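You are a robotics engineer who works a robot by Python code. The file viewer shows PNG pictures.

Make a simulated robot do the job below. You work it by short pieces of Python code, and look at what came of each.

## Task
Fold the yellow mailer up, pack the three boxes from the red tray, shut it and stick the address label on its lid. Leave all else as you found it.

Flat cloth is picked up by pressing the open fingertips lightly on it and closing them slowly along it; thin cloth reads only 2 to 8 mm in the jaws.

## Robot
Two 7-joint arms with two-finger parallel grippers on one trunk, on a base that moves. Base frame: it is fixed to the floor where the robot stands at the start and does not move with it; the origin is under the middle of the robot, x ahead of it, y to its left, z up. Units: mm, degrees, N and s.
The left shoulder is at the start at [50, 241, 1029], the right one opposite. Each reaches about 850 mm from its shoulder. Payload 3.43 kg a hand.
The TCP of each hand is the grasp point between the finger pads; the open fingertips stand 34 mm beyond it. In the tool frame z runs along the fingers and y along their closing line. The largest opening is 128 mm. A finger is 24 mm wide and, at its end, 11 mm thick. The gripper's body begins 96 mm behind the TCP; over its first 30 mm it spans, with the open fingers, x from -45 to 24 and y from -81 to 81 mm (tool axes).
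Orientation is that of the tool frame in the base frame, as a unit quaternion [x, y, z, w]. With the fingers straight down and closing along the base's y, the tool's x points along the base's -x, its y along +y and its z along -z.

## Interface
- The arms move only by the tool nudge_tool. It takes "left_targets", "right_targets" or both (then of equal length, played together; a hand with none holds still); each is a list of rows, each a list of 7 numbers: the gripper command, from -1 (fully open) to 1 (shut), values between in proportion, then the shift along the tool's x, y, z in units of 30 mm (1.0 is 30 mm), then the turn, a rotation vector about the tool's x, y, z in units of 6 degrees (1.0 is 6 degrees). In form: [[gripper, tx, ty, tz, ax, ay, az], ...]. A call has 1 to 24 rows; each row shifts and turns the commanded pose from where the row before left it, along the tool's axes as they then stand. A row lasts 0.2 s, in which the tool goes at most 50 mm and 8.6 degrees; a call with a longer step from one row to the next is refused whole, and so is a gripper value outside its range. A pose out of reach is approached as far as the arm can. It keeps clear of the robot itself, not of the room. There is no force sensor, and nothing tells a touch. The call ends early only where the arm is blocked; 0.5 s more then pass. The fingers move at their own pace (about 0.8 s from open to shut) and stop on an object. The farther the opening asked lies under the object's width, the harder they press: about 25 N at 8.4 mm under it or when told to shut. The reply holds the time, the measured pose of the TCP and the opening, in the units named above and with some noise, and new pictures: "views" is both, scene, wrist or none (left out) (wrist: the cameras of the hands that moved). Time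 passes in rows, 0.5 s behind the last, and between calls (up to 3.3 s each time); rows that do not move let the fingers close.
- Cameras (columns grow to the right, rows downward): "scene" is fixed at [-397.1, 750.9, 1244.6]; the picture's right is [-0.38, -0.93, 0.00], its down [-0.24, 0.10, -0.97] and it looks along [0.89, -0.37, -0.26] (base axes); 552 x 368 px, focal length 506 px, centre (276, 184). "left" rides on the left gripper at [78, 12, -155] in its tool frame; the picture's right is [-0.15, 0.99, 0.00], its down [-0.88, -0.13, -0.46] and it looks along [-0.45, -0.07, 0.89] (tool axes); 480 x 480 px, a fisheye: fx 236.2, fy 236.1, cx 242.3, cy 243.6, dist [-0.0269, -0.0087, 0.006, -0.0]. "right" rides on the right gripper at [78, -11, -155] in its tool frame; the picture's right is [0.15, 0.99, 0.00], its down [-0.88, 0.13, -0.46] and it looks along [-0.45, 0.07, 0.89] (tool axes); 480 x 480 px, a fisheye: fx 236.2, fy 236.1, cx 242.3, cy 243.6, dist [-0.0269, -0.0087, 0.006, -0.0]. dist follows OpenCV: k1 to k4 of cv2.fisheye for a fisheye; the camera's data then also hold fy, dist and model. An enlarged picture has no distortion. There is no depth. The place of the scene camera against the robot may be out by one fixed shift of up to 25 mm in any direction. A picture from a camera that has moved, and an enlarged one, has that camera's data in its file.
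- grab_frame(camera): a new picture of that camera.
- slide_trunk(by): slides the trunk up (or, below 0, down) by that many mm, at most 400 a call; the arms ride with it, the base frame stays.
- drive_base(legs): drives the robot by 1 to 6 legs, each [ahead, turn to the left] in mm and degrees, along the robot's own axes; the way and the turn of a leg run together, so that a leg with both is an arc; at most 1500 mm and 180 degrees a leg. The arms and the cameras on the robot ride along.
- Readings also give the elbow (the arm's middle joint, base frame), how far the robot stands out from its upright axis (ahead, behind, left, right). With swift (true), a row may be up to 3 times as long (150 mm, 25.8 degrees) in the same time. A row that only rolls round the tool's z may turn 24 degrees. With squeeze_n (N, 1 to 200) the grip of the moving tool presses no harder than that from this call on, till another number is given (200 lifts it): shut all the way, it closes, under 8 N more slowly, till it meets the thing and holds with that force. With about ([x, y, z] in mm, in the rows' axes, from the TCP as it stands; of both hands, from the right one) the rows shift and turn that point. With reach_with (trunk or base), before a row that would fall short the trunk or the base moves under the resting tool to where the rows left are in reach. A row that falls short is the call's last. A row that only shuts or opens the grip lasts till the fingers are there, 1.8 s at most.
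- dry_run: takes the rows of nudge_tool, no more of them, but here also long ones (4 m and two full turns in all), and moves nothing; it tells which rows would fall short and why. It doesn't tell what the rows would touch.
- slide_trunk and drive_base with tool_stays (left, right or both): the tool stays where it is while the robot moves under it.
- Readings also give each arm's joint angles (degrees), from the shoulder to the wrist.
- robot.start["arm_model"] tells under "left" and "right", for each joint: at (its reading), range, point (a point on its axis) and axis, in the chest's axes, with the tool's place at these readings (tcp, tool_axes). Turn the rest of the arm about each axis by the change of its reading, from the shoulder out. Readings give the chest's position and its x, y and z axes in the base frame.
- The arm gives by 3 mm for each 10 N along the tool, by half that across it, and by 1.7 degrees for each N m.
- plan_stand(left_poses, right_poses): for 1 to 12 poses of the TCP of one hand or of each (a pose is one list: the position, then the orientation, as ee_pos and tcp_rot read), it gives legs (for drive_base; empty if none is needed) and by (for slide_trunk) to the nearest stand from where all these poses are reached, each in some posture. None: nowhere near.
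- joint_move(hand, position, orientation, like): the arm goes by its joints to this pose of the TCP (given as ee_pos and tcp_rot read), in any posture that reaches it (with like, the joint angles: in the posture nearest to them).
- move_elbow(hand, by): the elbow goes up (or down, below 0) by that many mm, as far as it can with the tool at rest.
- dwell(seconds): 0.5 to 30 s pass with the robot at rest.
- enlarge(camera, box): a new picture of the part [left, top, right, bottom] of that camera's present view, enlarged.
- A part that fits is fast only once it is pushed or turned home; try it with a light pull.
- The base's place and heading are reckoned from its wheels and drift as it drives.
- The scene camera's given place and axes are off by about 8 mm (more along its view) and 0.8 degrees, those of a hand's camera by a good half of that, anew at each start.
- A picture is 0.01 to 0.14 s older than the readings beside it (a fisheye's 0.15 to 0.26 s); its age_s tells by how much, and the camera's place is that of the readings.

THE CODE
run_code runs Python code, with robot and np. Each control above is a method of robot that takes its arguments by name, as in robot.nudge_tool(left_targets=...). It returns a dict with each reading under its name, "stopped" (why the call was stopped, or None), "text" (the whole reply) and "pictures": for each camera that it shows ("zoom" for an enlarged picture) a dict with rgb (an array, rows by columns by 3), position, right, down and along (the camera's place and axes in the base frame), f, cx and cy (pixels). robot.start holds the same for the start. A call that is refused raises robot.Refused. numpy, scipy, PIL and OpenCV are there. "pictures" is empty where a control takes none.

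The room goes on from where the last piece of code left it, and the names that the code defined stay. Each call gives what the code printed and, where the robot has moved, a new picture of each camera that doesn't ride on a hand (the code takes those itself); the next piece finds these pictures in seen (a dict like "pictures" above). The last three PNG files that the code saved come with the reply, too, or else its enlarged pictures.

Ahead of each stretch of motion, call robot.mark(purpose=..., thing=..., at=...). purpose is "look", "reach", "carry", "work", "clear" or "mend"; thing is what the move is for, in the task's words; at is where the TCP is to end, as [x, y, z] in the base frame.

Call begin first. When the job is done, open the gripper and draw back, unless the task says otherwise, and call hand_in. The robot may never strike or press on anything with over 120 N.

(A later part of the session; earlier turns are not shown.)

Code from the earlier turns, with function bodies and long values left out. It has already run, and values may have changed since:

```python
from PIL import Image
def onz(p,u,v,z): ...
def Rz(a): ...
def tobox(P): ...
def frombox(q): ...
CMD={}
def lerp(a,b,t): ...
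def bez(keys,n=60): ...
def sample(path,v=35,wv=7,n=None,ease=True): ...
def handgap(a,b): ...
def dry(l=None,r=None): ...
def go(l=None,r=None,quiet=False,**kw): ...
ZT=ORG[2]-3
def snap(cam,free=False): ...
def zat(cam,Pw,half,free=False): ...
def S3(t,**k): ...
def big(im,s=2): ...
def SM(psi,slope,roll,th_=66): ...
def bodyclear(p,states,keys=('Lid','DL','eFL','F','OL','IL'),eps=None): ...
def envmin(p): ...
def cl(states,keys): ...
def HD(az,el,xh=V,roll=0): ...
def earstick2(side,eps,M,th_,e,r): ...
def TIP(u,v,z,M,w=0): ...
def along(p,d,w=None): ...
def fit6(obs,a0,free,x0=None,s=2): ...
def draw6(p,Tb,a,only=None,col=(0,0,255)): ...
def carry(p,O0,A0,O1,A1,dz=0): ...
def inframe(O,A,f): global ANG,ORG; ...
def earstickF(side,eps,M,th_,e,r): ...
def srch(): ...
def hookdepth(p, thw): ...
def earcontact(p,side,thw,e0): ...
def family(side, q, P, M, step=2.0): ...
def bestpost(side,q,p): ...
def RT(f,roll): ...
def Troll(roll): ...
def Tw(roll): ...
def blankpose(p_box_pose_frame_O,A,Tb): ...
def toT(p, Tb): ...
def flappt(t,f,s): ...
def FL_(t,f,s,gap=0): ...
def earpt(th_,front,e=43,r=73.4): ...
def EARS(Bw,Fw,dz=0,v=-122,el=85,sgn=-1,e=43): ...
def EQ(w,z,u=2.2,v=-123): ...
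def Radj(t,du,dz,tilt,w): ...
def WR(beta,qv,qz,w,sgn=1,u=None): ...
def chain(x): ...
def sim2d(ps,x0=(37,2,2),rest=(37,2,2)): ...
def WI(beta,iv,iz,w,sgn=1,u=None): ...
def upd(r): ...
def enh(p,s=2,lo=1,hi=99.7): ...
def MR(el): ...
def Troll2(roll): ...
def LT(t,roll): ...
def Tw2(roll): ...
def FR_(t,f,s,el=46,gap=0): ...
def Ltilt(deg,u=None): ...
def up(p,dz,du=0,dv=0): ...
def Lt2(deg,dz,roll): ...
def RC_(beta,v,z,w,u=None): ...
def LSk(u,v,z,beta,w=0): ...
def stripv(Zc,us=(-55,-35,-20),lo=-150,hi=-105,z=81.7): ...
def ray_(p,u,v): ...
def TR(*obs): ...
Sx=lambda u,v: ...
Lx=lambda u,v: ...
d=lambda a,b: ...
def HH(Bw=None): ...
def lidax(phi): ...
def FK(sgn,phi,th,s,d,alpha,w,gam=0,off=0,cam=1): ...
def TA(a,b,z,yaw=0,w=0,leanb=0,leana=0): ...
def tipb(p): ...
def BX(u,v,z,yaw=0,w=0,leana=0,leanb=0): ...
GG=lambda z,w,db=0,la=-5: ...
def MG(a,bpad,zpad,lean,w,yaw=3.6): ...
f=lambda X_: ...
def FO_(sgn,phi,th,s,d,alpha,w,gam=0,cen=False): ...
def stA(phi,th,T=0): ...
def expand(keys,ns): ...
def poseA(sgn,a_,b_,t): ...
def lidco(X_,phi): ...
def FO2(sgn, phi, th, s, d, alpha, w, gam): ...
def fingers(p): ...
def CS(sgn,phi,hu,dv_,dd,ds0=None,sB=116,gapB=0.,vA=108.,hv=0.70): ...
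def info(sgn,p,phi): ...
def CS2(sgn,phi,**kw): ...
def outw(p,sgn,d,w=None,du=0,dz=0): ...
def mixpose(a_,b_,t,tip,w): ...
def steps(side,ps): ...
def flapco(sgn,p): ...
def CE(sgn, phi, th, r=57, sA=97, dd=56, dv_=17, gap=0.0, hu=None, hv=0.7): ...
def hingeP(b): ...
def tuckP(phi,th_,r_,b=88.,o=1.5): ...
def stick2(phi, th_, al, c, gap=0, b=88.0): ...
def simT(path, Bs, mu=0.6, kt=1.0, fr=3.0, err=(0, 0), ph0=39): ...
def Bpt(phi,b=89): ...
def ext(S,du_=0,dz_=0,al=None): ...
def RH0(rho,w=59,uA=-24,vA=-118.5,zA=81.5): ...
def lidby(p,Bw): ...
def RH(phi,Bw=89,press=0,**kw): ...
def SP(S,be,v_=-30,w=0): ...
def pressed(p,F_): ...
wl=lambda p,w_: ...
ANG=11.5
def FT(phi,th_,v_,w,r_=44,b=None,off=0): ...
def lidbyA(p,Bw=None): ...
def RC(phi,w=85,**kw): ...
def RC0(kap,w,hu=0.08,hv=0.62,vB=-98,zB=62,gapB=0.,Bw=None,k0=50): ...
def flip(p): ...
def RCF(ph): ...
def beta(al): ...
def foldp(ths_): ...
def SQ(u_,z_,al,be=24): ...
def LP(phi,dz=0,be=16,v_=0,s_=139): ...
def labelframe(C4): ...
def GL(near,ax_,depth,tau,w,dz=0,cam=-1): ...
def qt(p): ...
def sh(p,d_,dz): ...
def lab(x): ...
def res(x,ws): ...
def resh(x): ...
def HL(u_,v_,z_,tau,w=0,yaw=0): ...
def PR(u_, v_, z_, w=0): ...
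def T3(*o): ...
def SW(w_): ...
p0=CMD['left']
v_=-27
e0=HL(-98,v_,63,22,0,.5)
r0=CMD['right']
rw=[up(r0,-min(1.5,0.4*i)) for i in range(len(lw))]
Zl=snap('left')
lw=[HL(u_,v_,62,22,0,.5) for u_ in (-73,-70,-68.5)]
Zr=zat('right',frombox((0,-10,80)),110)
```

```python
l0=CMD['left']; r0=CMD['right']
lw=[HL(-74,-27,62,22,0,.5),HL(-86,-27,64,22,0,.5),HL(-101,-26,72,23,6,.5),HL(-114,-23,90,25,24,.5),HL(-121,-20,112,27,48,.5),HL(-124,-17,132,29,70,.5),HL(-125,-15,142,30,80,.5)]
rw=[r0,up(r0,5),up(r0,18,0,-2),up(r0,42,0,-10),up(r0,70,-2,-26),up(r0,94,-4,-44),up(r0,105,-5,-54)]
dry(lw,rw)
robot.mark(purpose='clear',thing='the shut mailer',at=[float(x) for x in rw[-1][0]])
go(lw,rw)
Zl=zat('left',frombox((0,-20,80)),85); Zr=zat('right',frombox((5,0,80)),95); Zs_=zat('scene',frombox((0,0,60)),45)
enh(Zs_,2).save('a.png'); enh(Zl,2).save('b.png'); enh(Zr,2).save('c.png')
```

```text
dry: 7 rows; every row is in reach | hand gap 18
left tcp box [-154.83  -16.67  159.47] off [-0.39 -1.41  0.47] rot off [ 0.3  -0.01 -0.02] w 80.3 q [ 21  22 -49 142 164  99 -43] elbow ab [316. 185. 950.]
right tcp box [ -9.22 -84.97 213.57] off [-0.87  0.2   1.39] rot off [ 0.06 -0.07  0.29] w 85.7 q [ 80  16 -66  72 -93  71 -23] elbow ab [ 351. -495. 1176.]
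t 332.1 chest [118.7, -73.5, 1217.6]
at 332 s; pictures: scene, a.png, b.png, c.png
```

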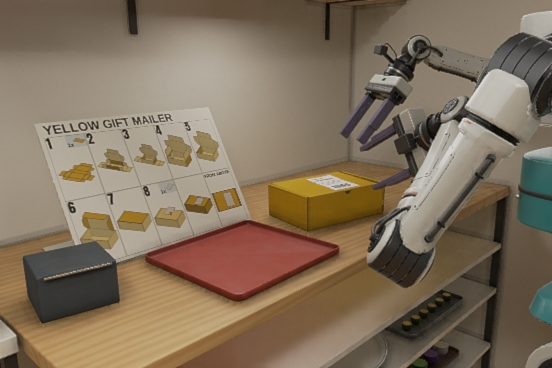

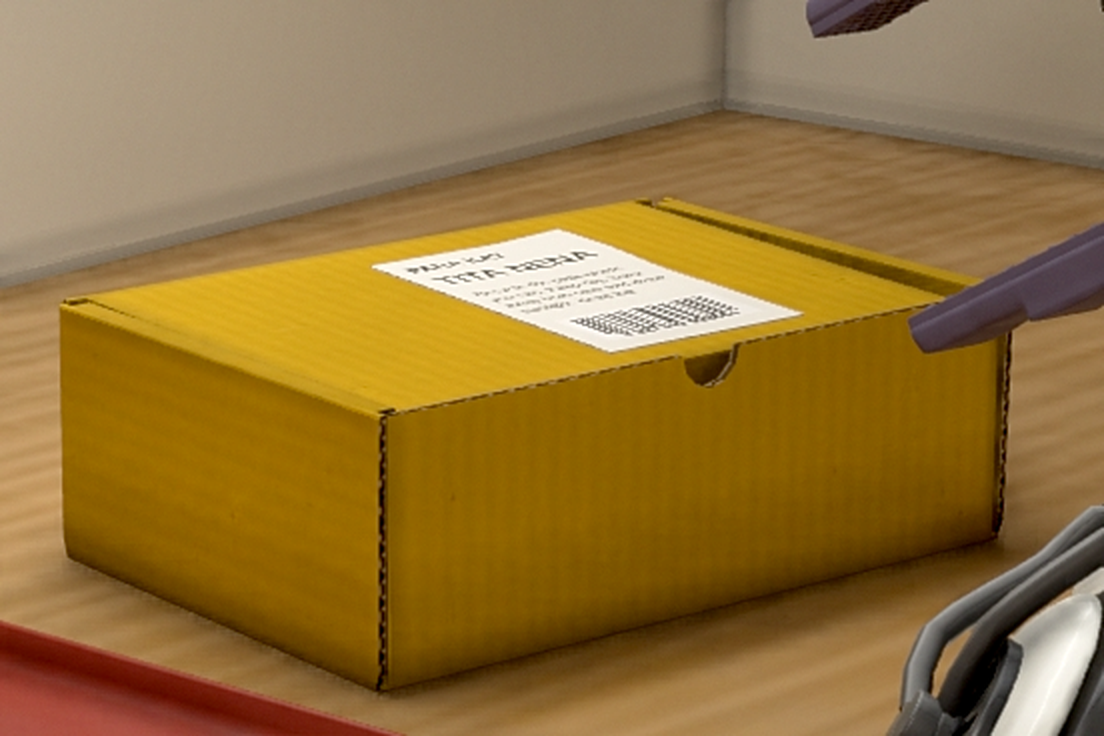

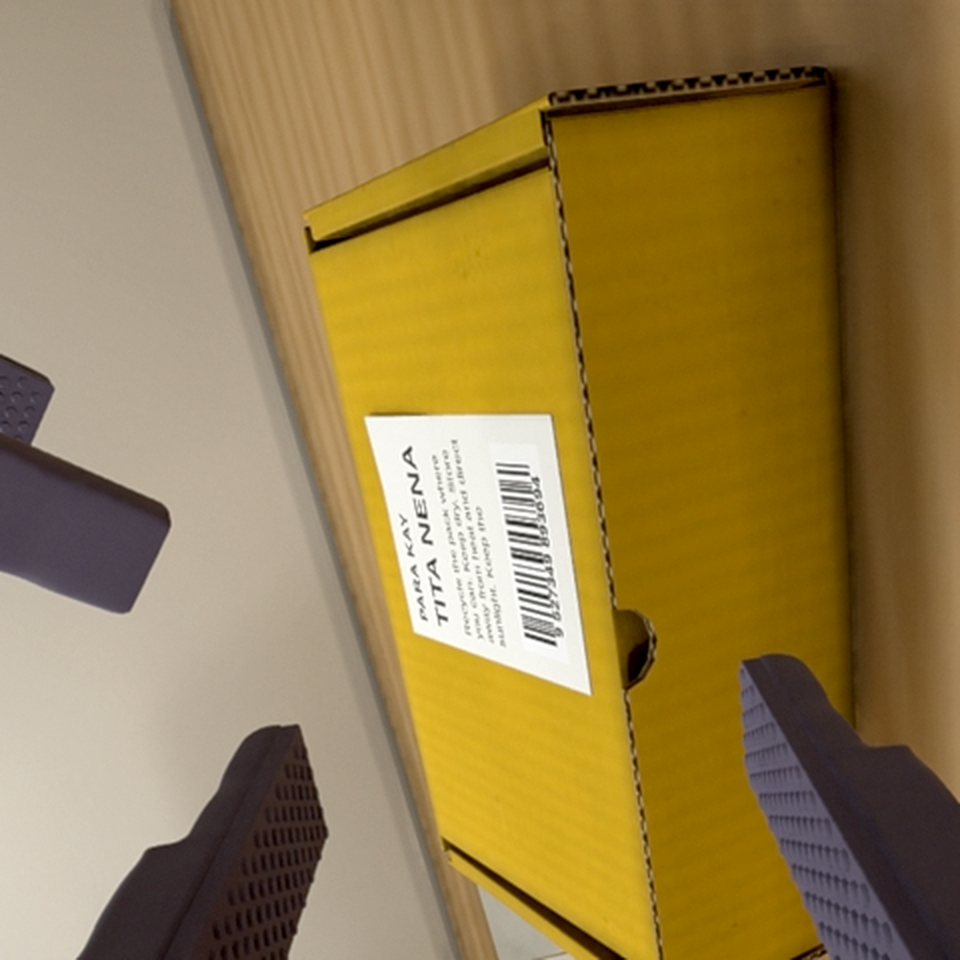

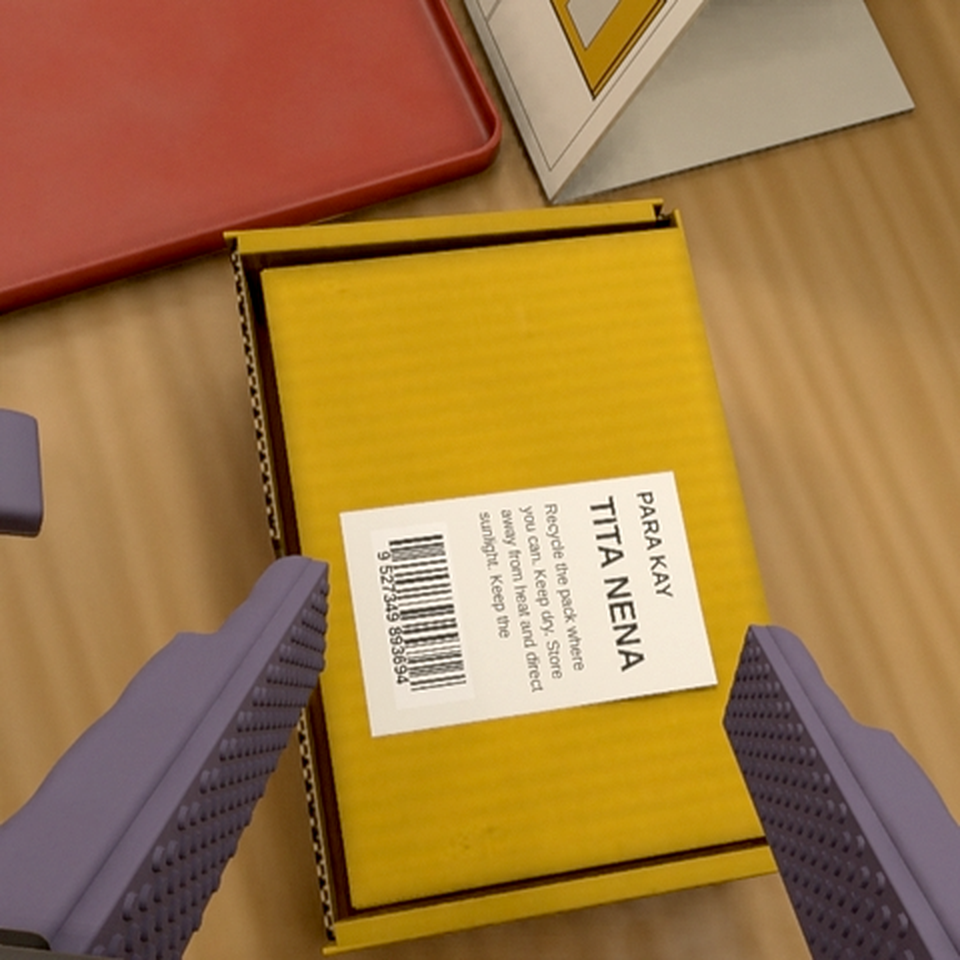

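```python
cr=onz(Zr,717/2,684/2,ZT+81); print(np.round(tobox(cr),1))
for nm,uv,z_ in (('far left',(672,471),81),('near left',(340,513),79.5),('near right',(372,737),79.5),('FL',(224,234),81.5),('BL',(662,200),81.5),('FR',(324,953),81.5),('lid FL',(261,270),78.5),('lid FR',(351,908),78.5),('lid BL',(678,228),81)): print(nm,np.round(tobox(onz(Zr,uv[0]/2,uv[1]/2,ZT+z_)),1))
Za=zat('right',cr+Rz(ANG)@[-30,10,0],32); Zb=zat('left',cr+Rz(ANG)@[-30,25,0],32); Zc=zat('scene',cr+Rz(ANG)@[-40,38,0],20)
enh(Za,2).save('a.png'); enh(Zb,2).save('b.png'); enh(Zc,2).save('c.png')
```

```text
[ 71.2 -55.6  81. ]
far left [68.3 20.8 81. ]
near left [-45.8  16.1  79.5]
near right [-43.4 -60.   79.5]
FL [-74.5 119.6  81.5]
BL [ 81.8 125.8  81.5]
FR [ -64.5 -124.4   81.5]
lid FL [-63.6 107.4  78.5]
lid FR [ -55.4 -112.2   78.5]
lid BL [ 86.1 114.4  81. ]
at 332 s; pictures: a.png, b.png, c.png
```

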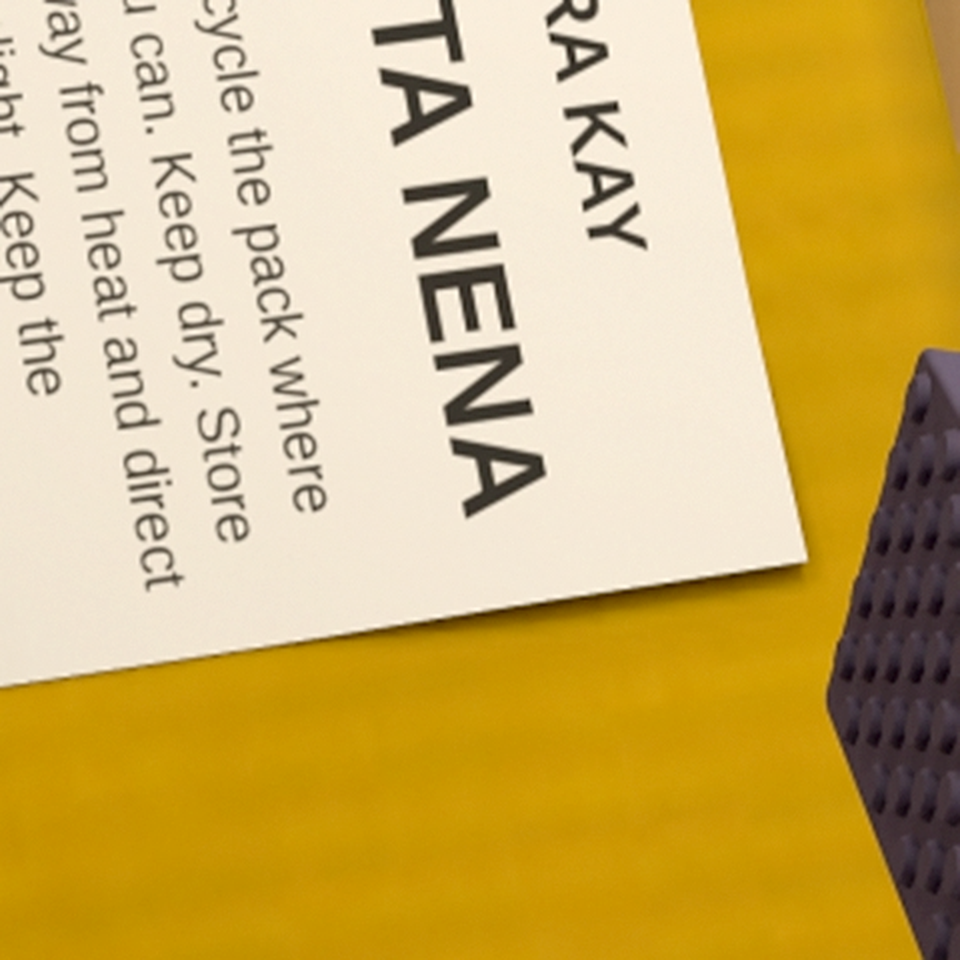

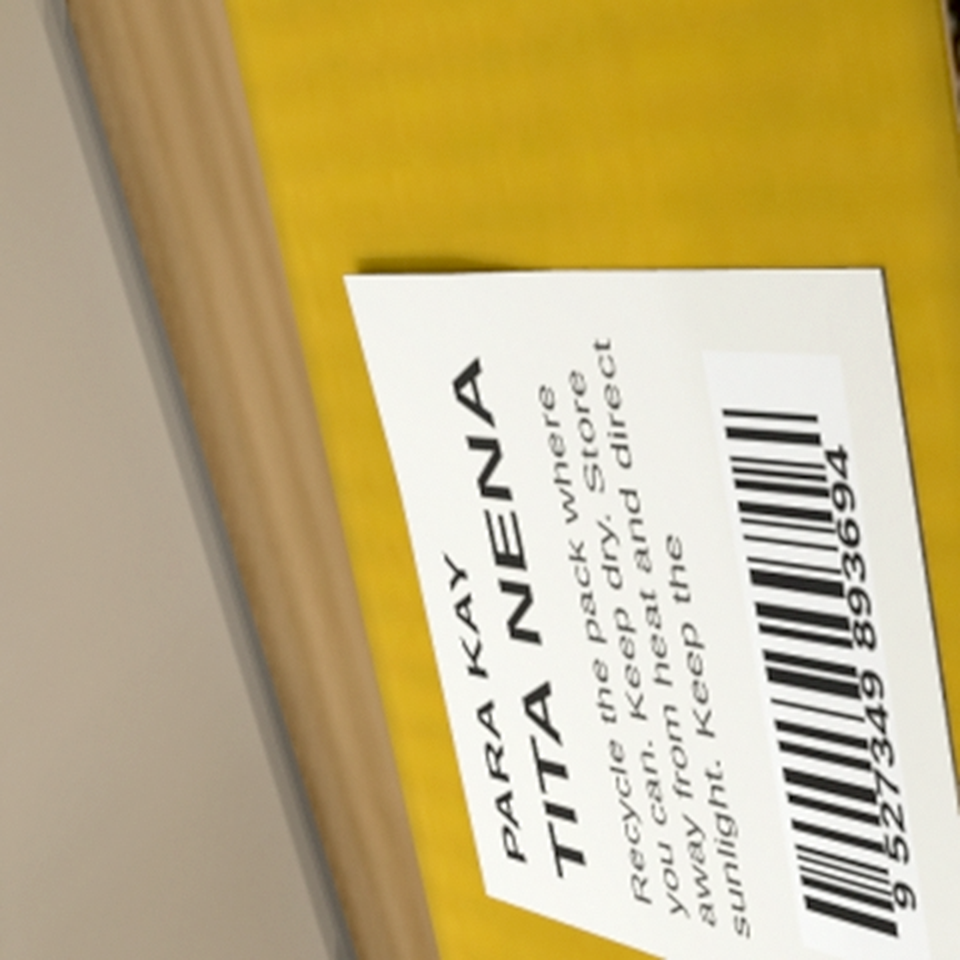

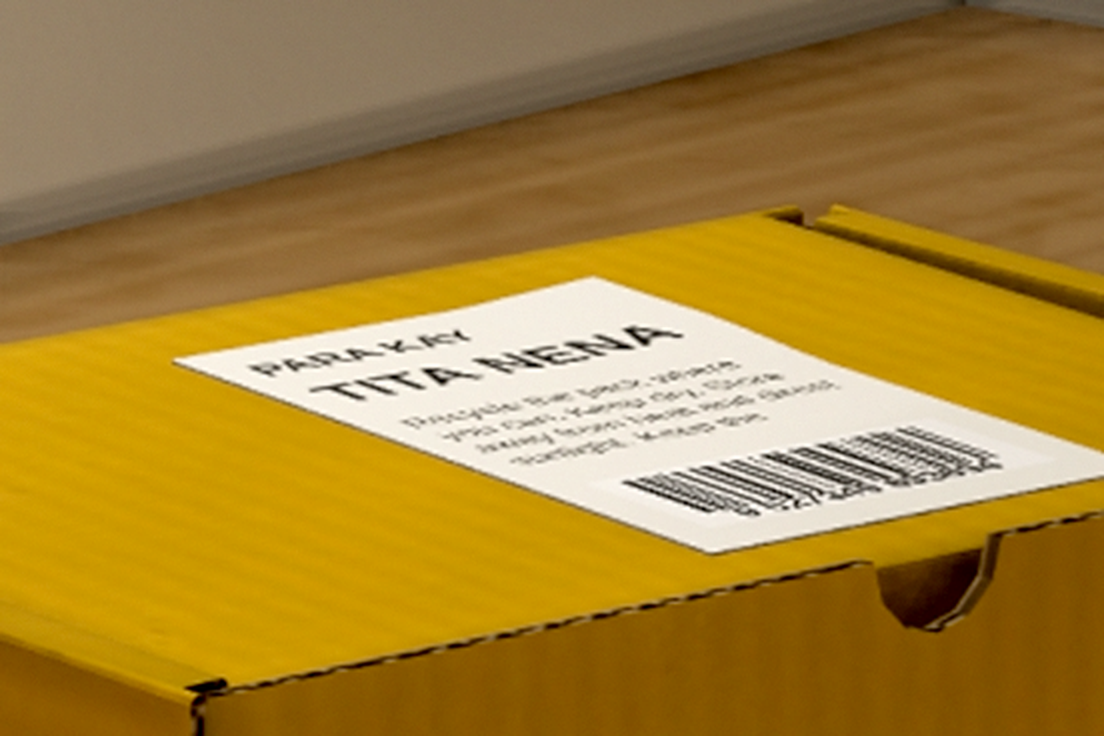

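```python
r0=CMD['right']; e0=PR(49,-47,90,14)
rw=sample(bez([r0,lerp(r0,up(e0,45),0.7)[:2]+(24,),up(e0,25),e0]),26,6)+[PR(49,-47,82,14),PR(49,-47,78,14),PR(49,-47,76,14),PR(49,-47,76,14)]
dry(None,rw)
robot.mark(purpose='work',thing='address label',at=[float(x) for x in rw[-1][0]])
go(None,rw)
Zb=zat('left',cr+Rz(ANG)@[-30,25,0],32); Zc=zat('scene',cr+Rz(ANG)@[-40,38,0],20)
enh(Zb,2).save('b.png'); enh(Zc,2).save('c.png')
```

```text
dry: 10 rows; every row is in reach | hand gap 65
left tcp box [-155.3   -16.98  159.87] off [-0.86 -1.72  0.87] rot off [ 0.32 -0.13  0.1 ] w 80.3 q [ 21  22 -49 142 164  99 -43] elbow ab [314. 184. 948.]
right tcp box [ 44.84 -56.98 115.07] off [-0.34  1.86  5.57] rot off [ 0.42 -0.44  0.36] w 13.9 q [ 75   3 -67  46 -93  62 -41] elbow ab [ 364. -430. 1143.]
t 334.2 chest [118.2, -73.8, 1217.7]
at 334 s; pictures: scene, b.png, c.png
```

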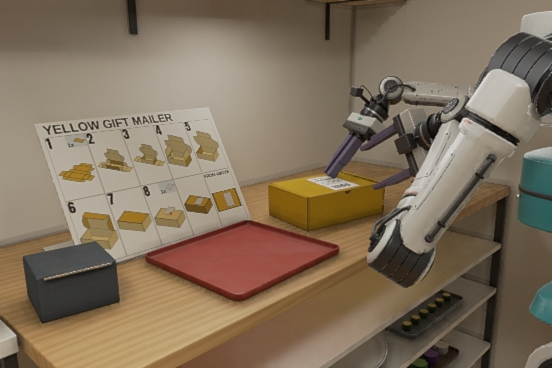

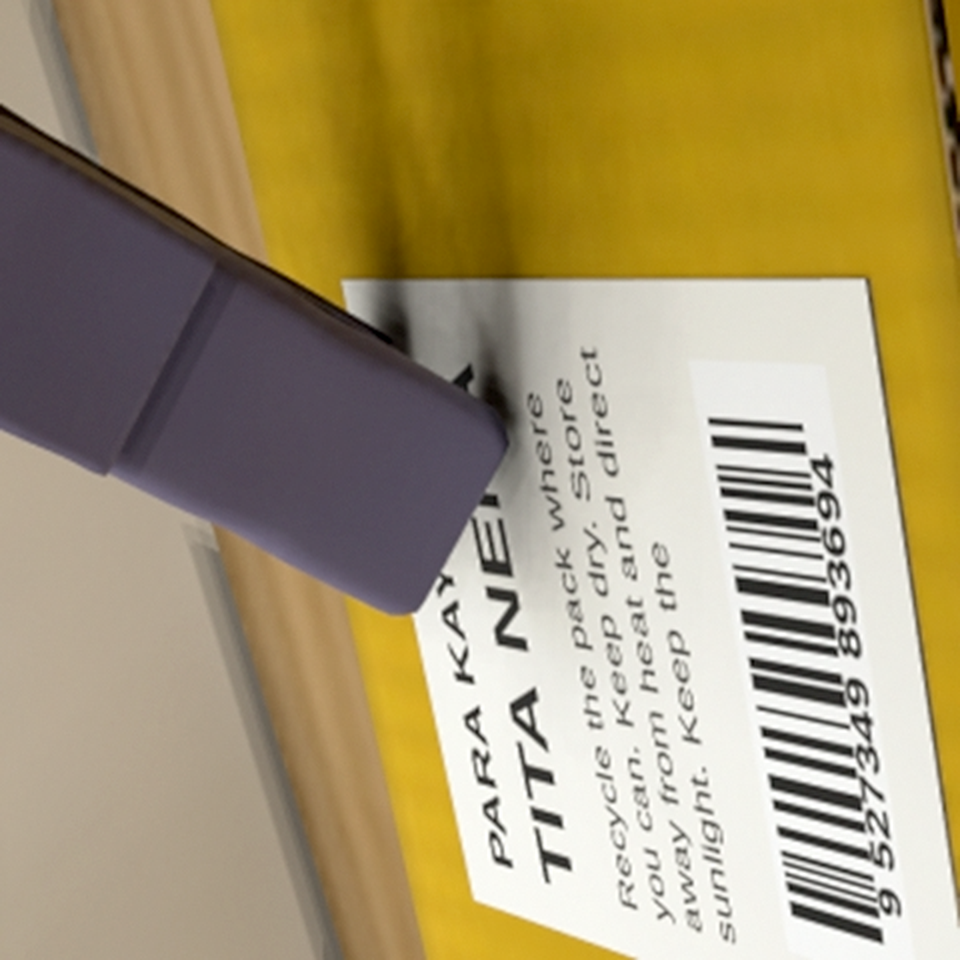

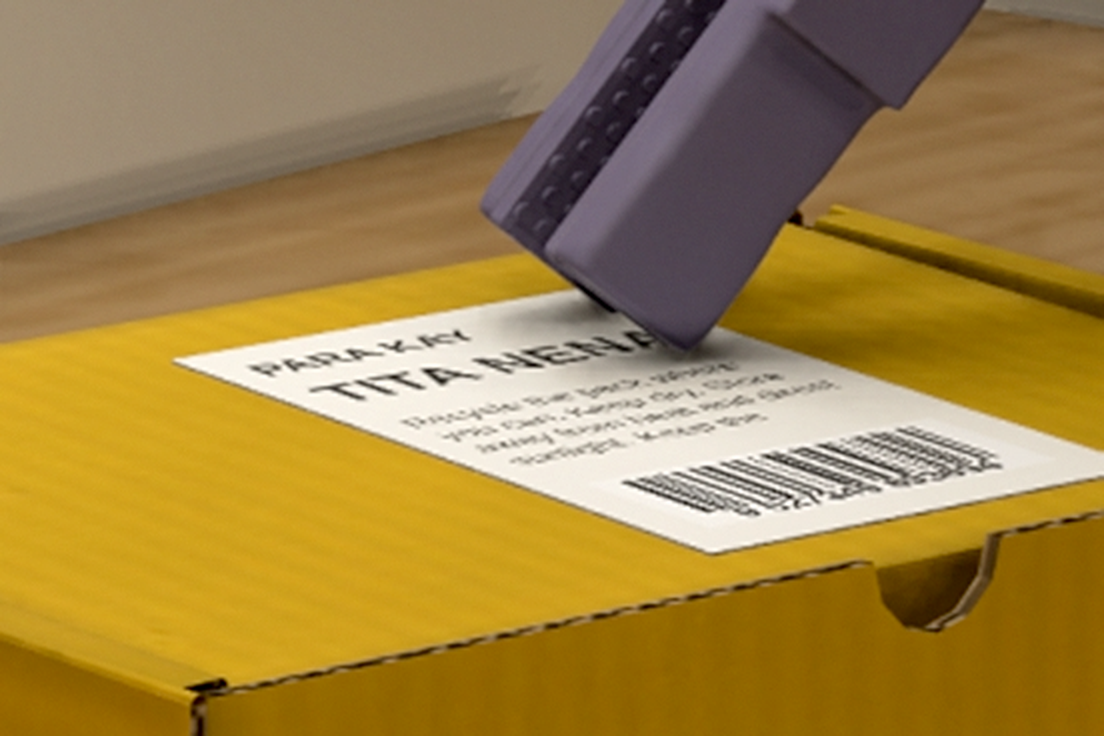

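```python
r0=CMD['right']
rw=[outw(r0,-1,d_,w_,du_,dz_) for d_,w_,du_,dz_ in ((0,14,0,6),(1,14,-1,20),(6,30,-8,44),(15,52,-20,72),(26,72,-34,95),(31,84,-42,105))]
robot.mark(purpose='clear',thing='address label',at=[float(x) for x in rw[-1][0]])
go(None,rw)
lc=frombox((12.5,-19.7,80))
Za=zat('right',lc,48); Zb=zat('left',lc,45); Zc=zat('scene',lc,22)
enh(Za,2).save('a.png'); enh(Zb,2).save('b.png'); enh(Zc,2).save('c.png')
```

```text
left tcp box [-154.83  -16.67  159.47] off [-0.39 -1.41  0.47] rot off [ 0.3  -0.01 -0.02] w 80.3 q [ 21  22 -49 142 164  99 -43] elbow ab [315. 182. 948.]
right tcp box [  2.86 -88.75 216.57] off [-0.32  1.09  2.07] rot off [ 0.26 -0.37 -0.23] w 84.3 q [ 81  15 -66  69 -92  71 -25] elbow ab [ 352. -493. 1176.]
t 336.0 chest [118.7, -73.5, 1217.6]
at 336 s; pictures: scene, a.png, b.png, c.png
```

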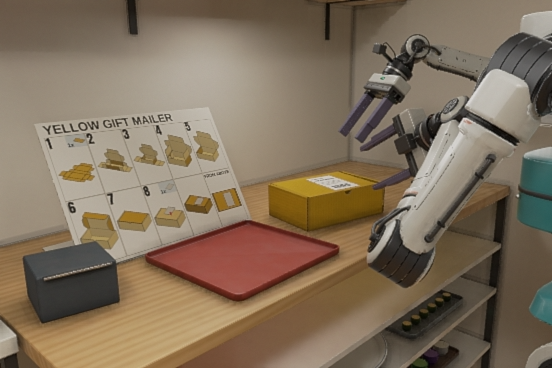

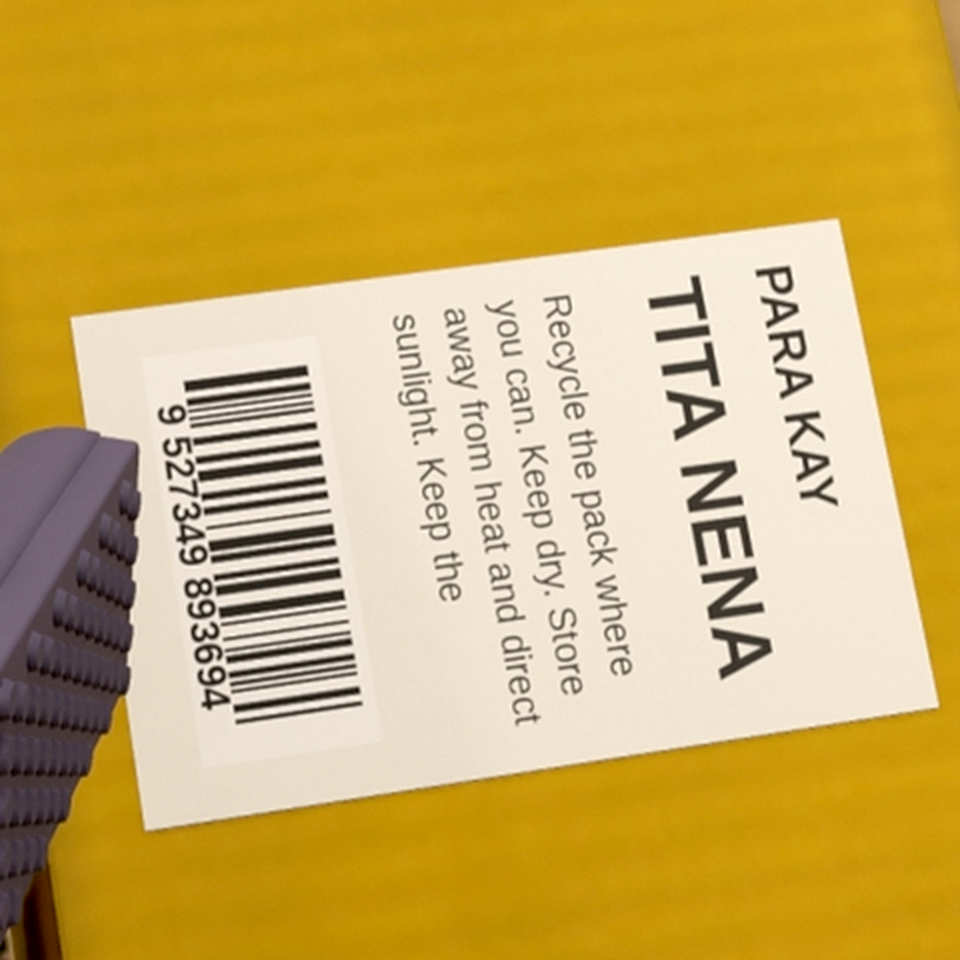

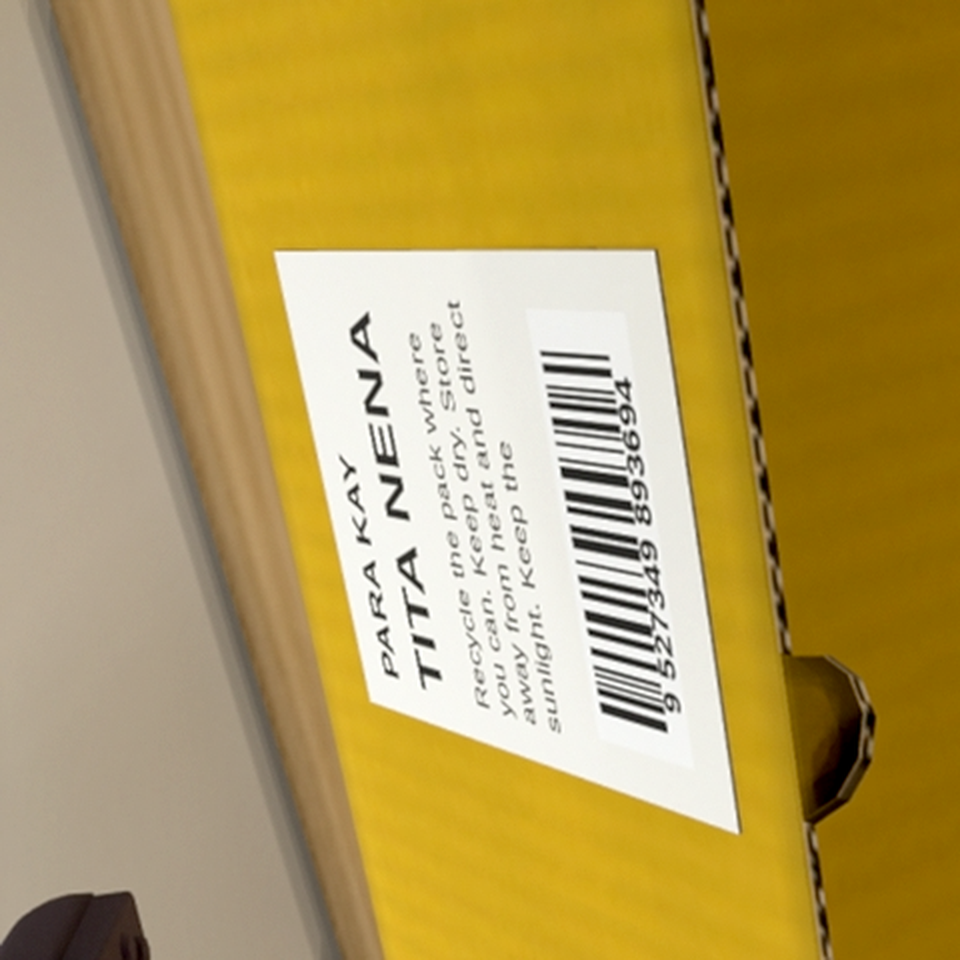

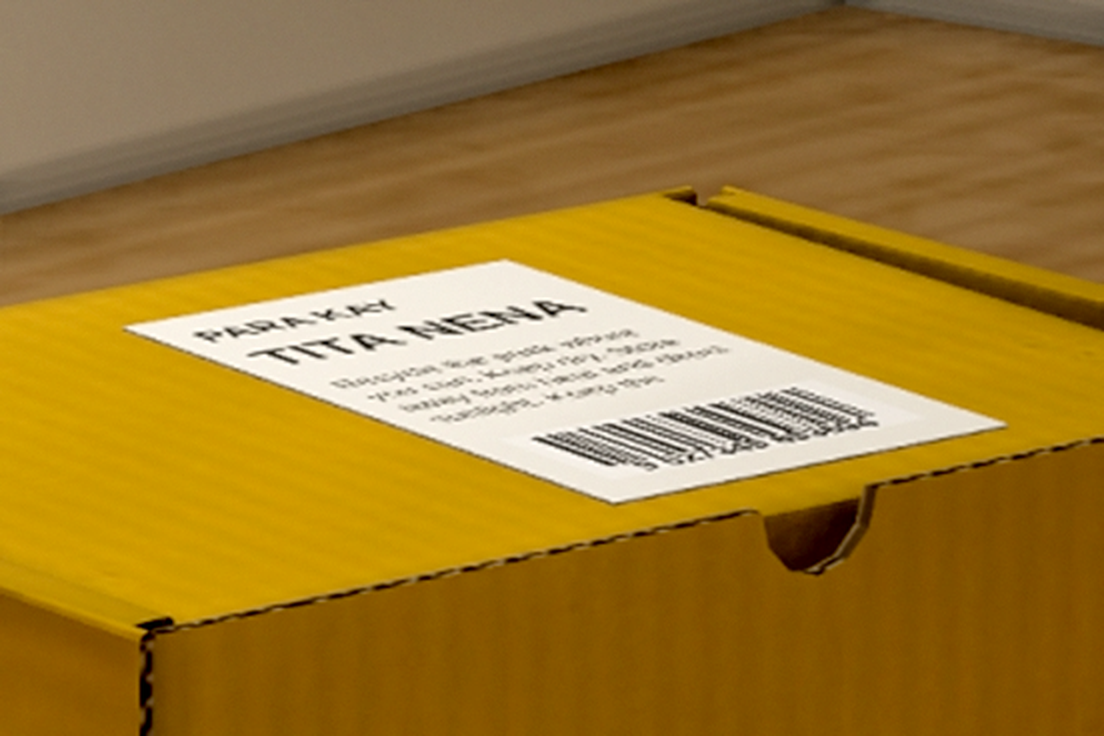

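```python
s0=robot.start['pictures']['scene']['rgb']; s1=snap('scene')['rgb']
Image.fromarray(np.concatenate([s0,s1],0)).resize((1104,1472),Image.LANCZOS).save('a.png')
enh(snap('right'),2).save('b.png')
```

```text
at 336 s; pictures: a.png, b.png
```

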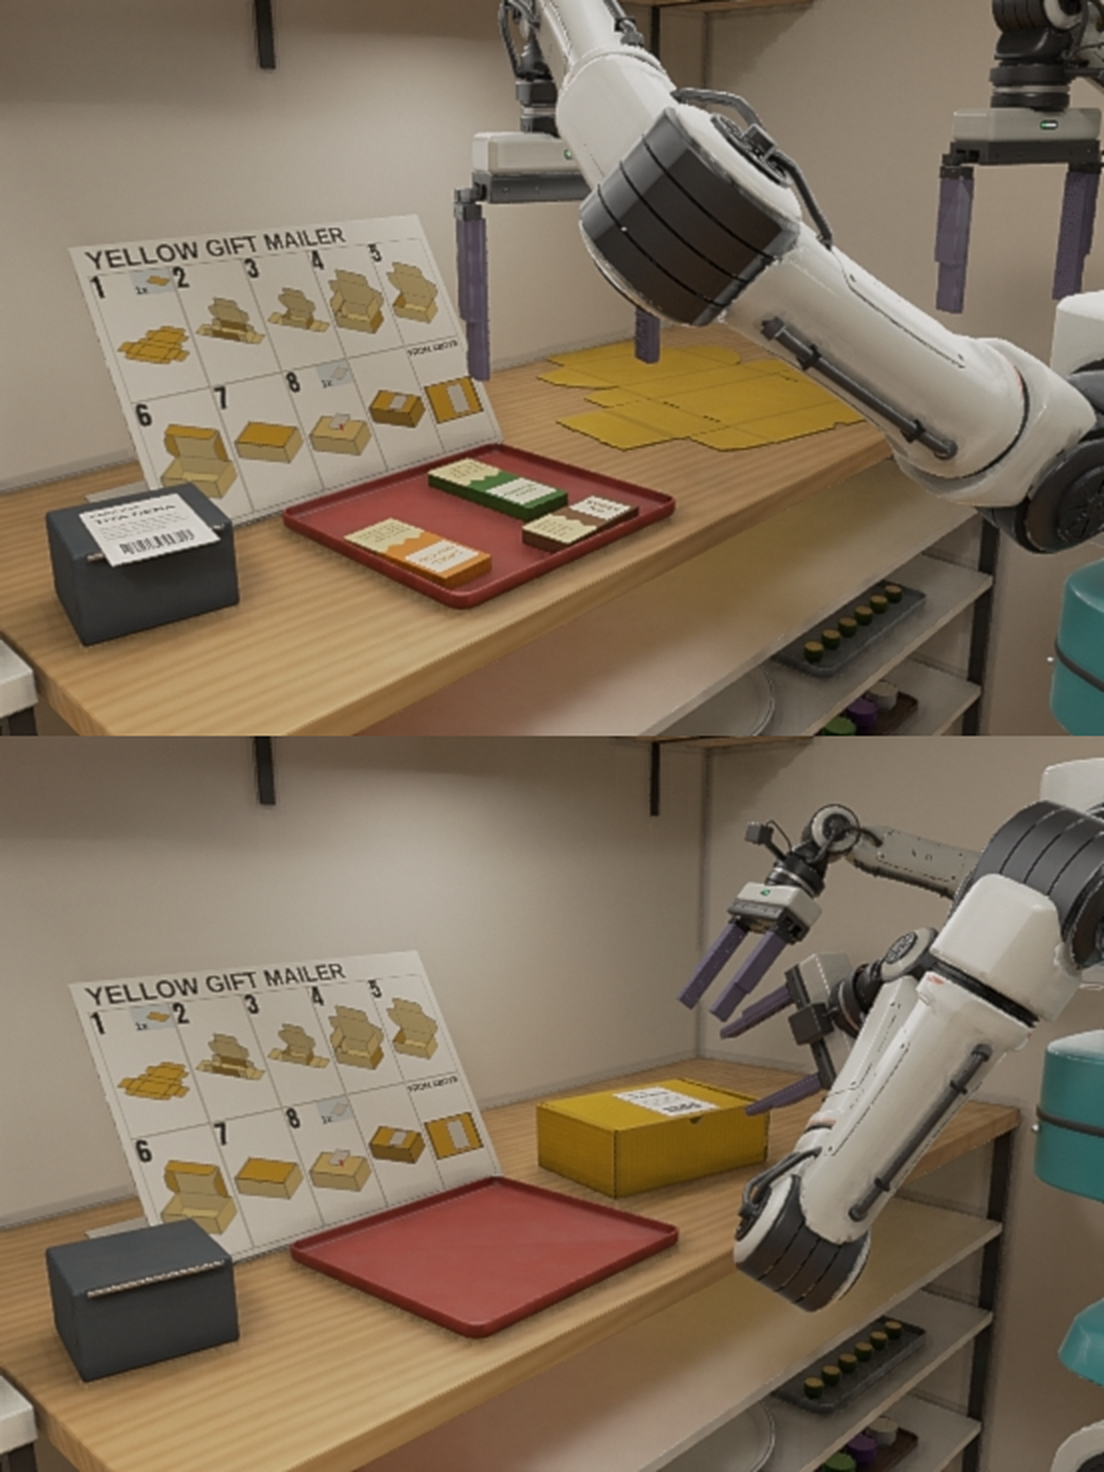

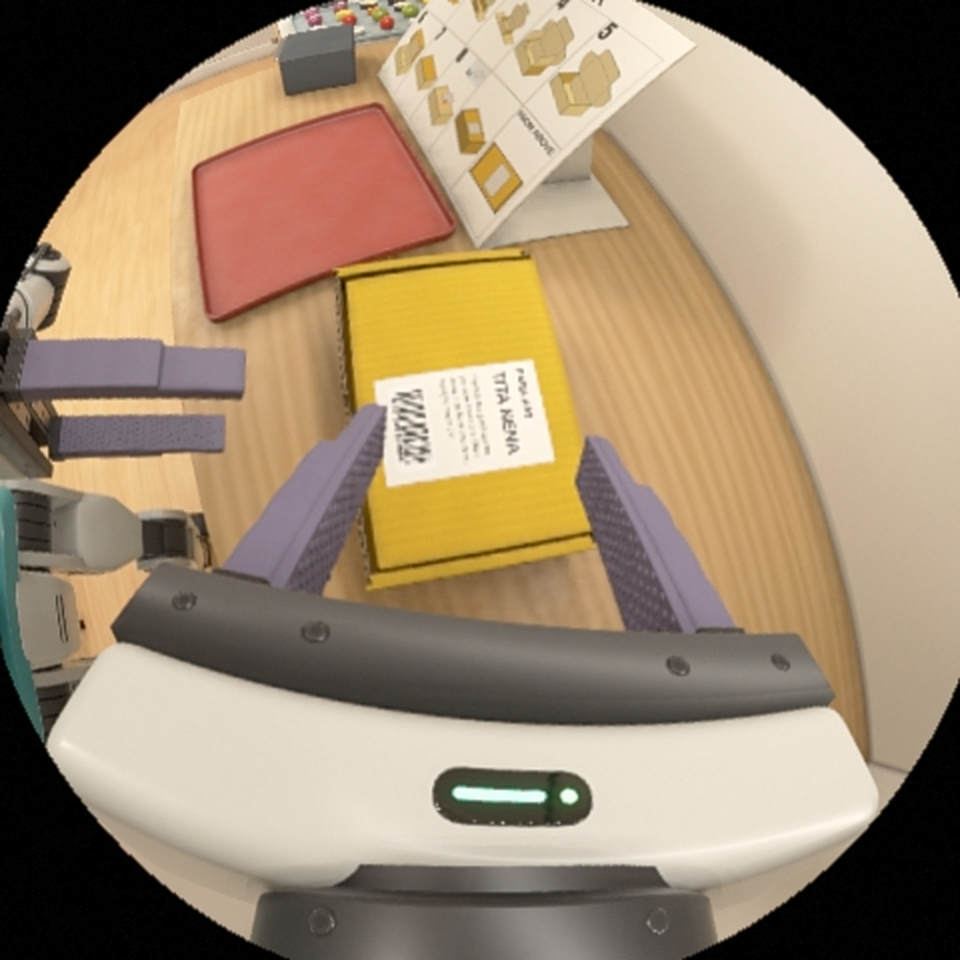

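Request:
hand_in()

```text
Handed in.
```

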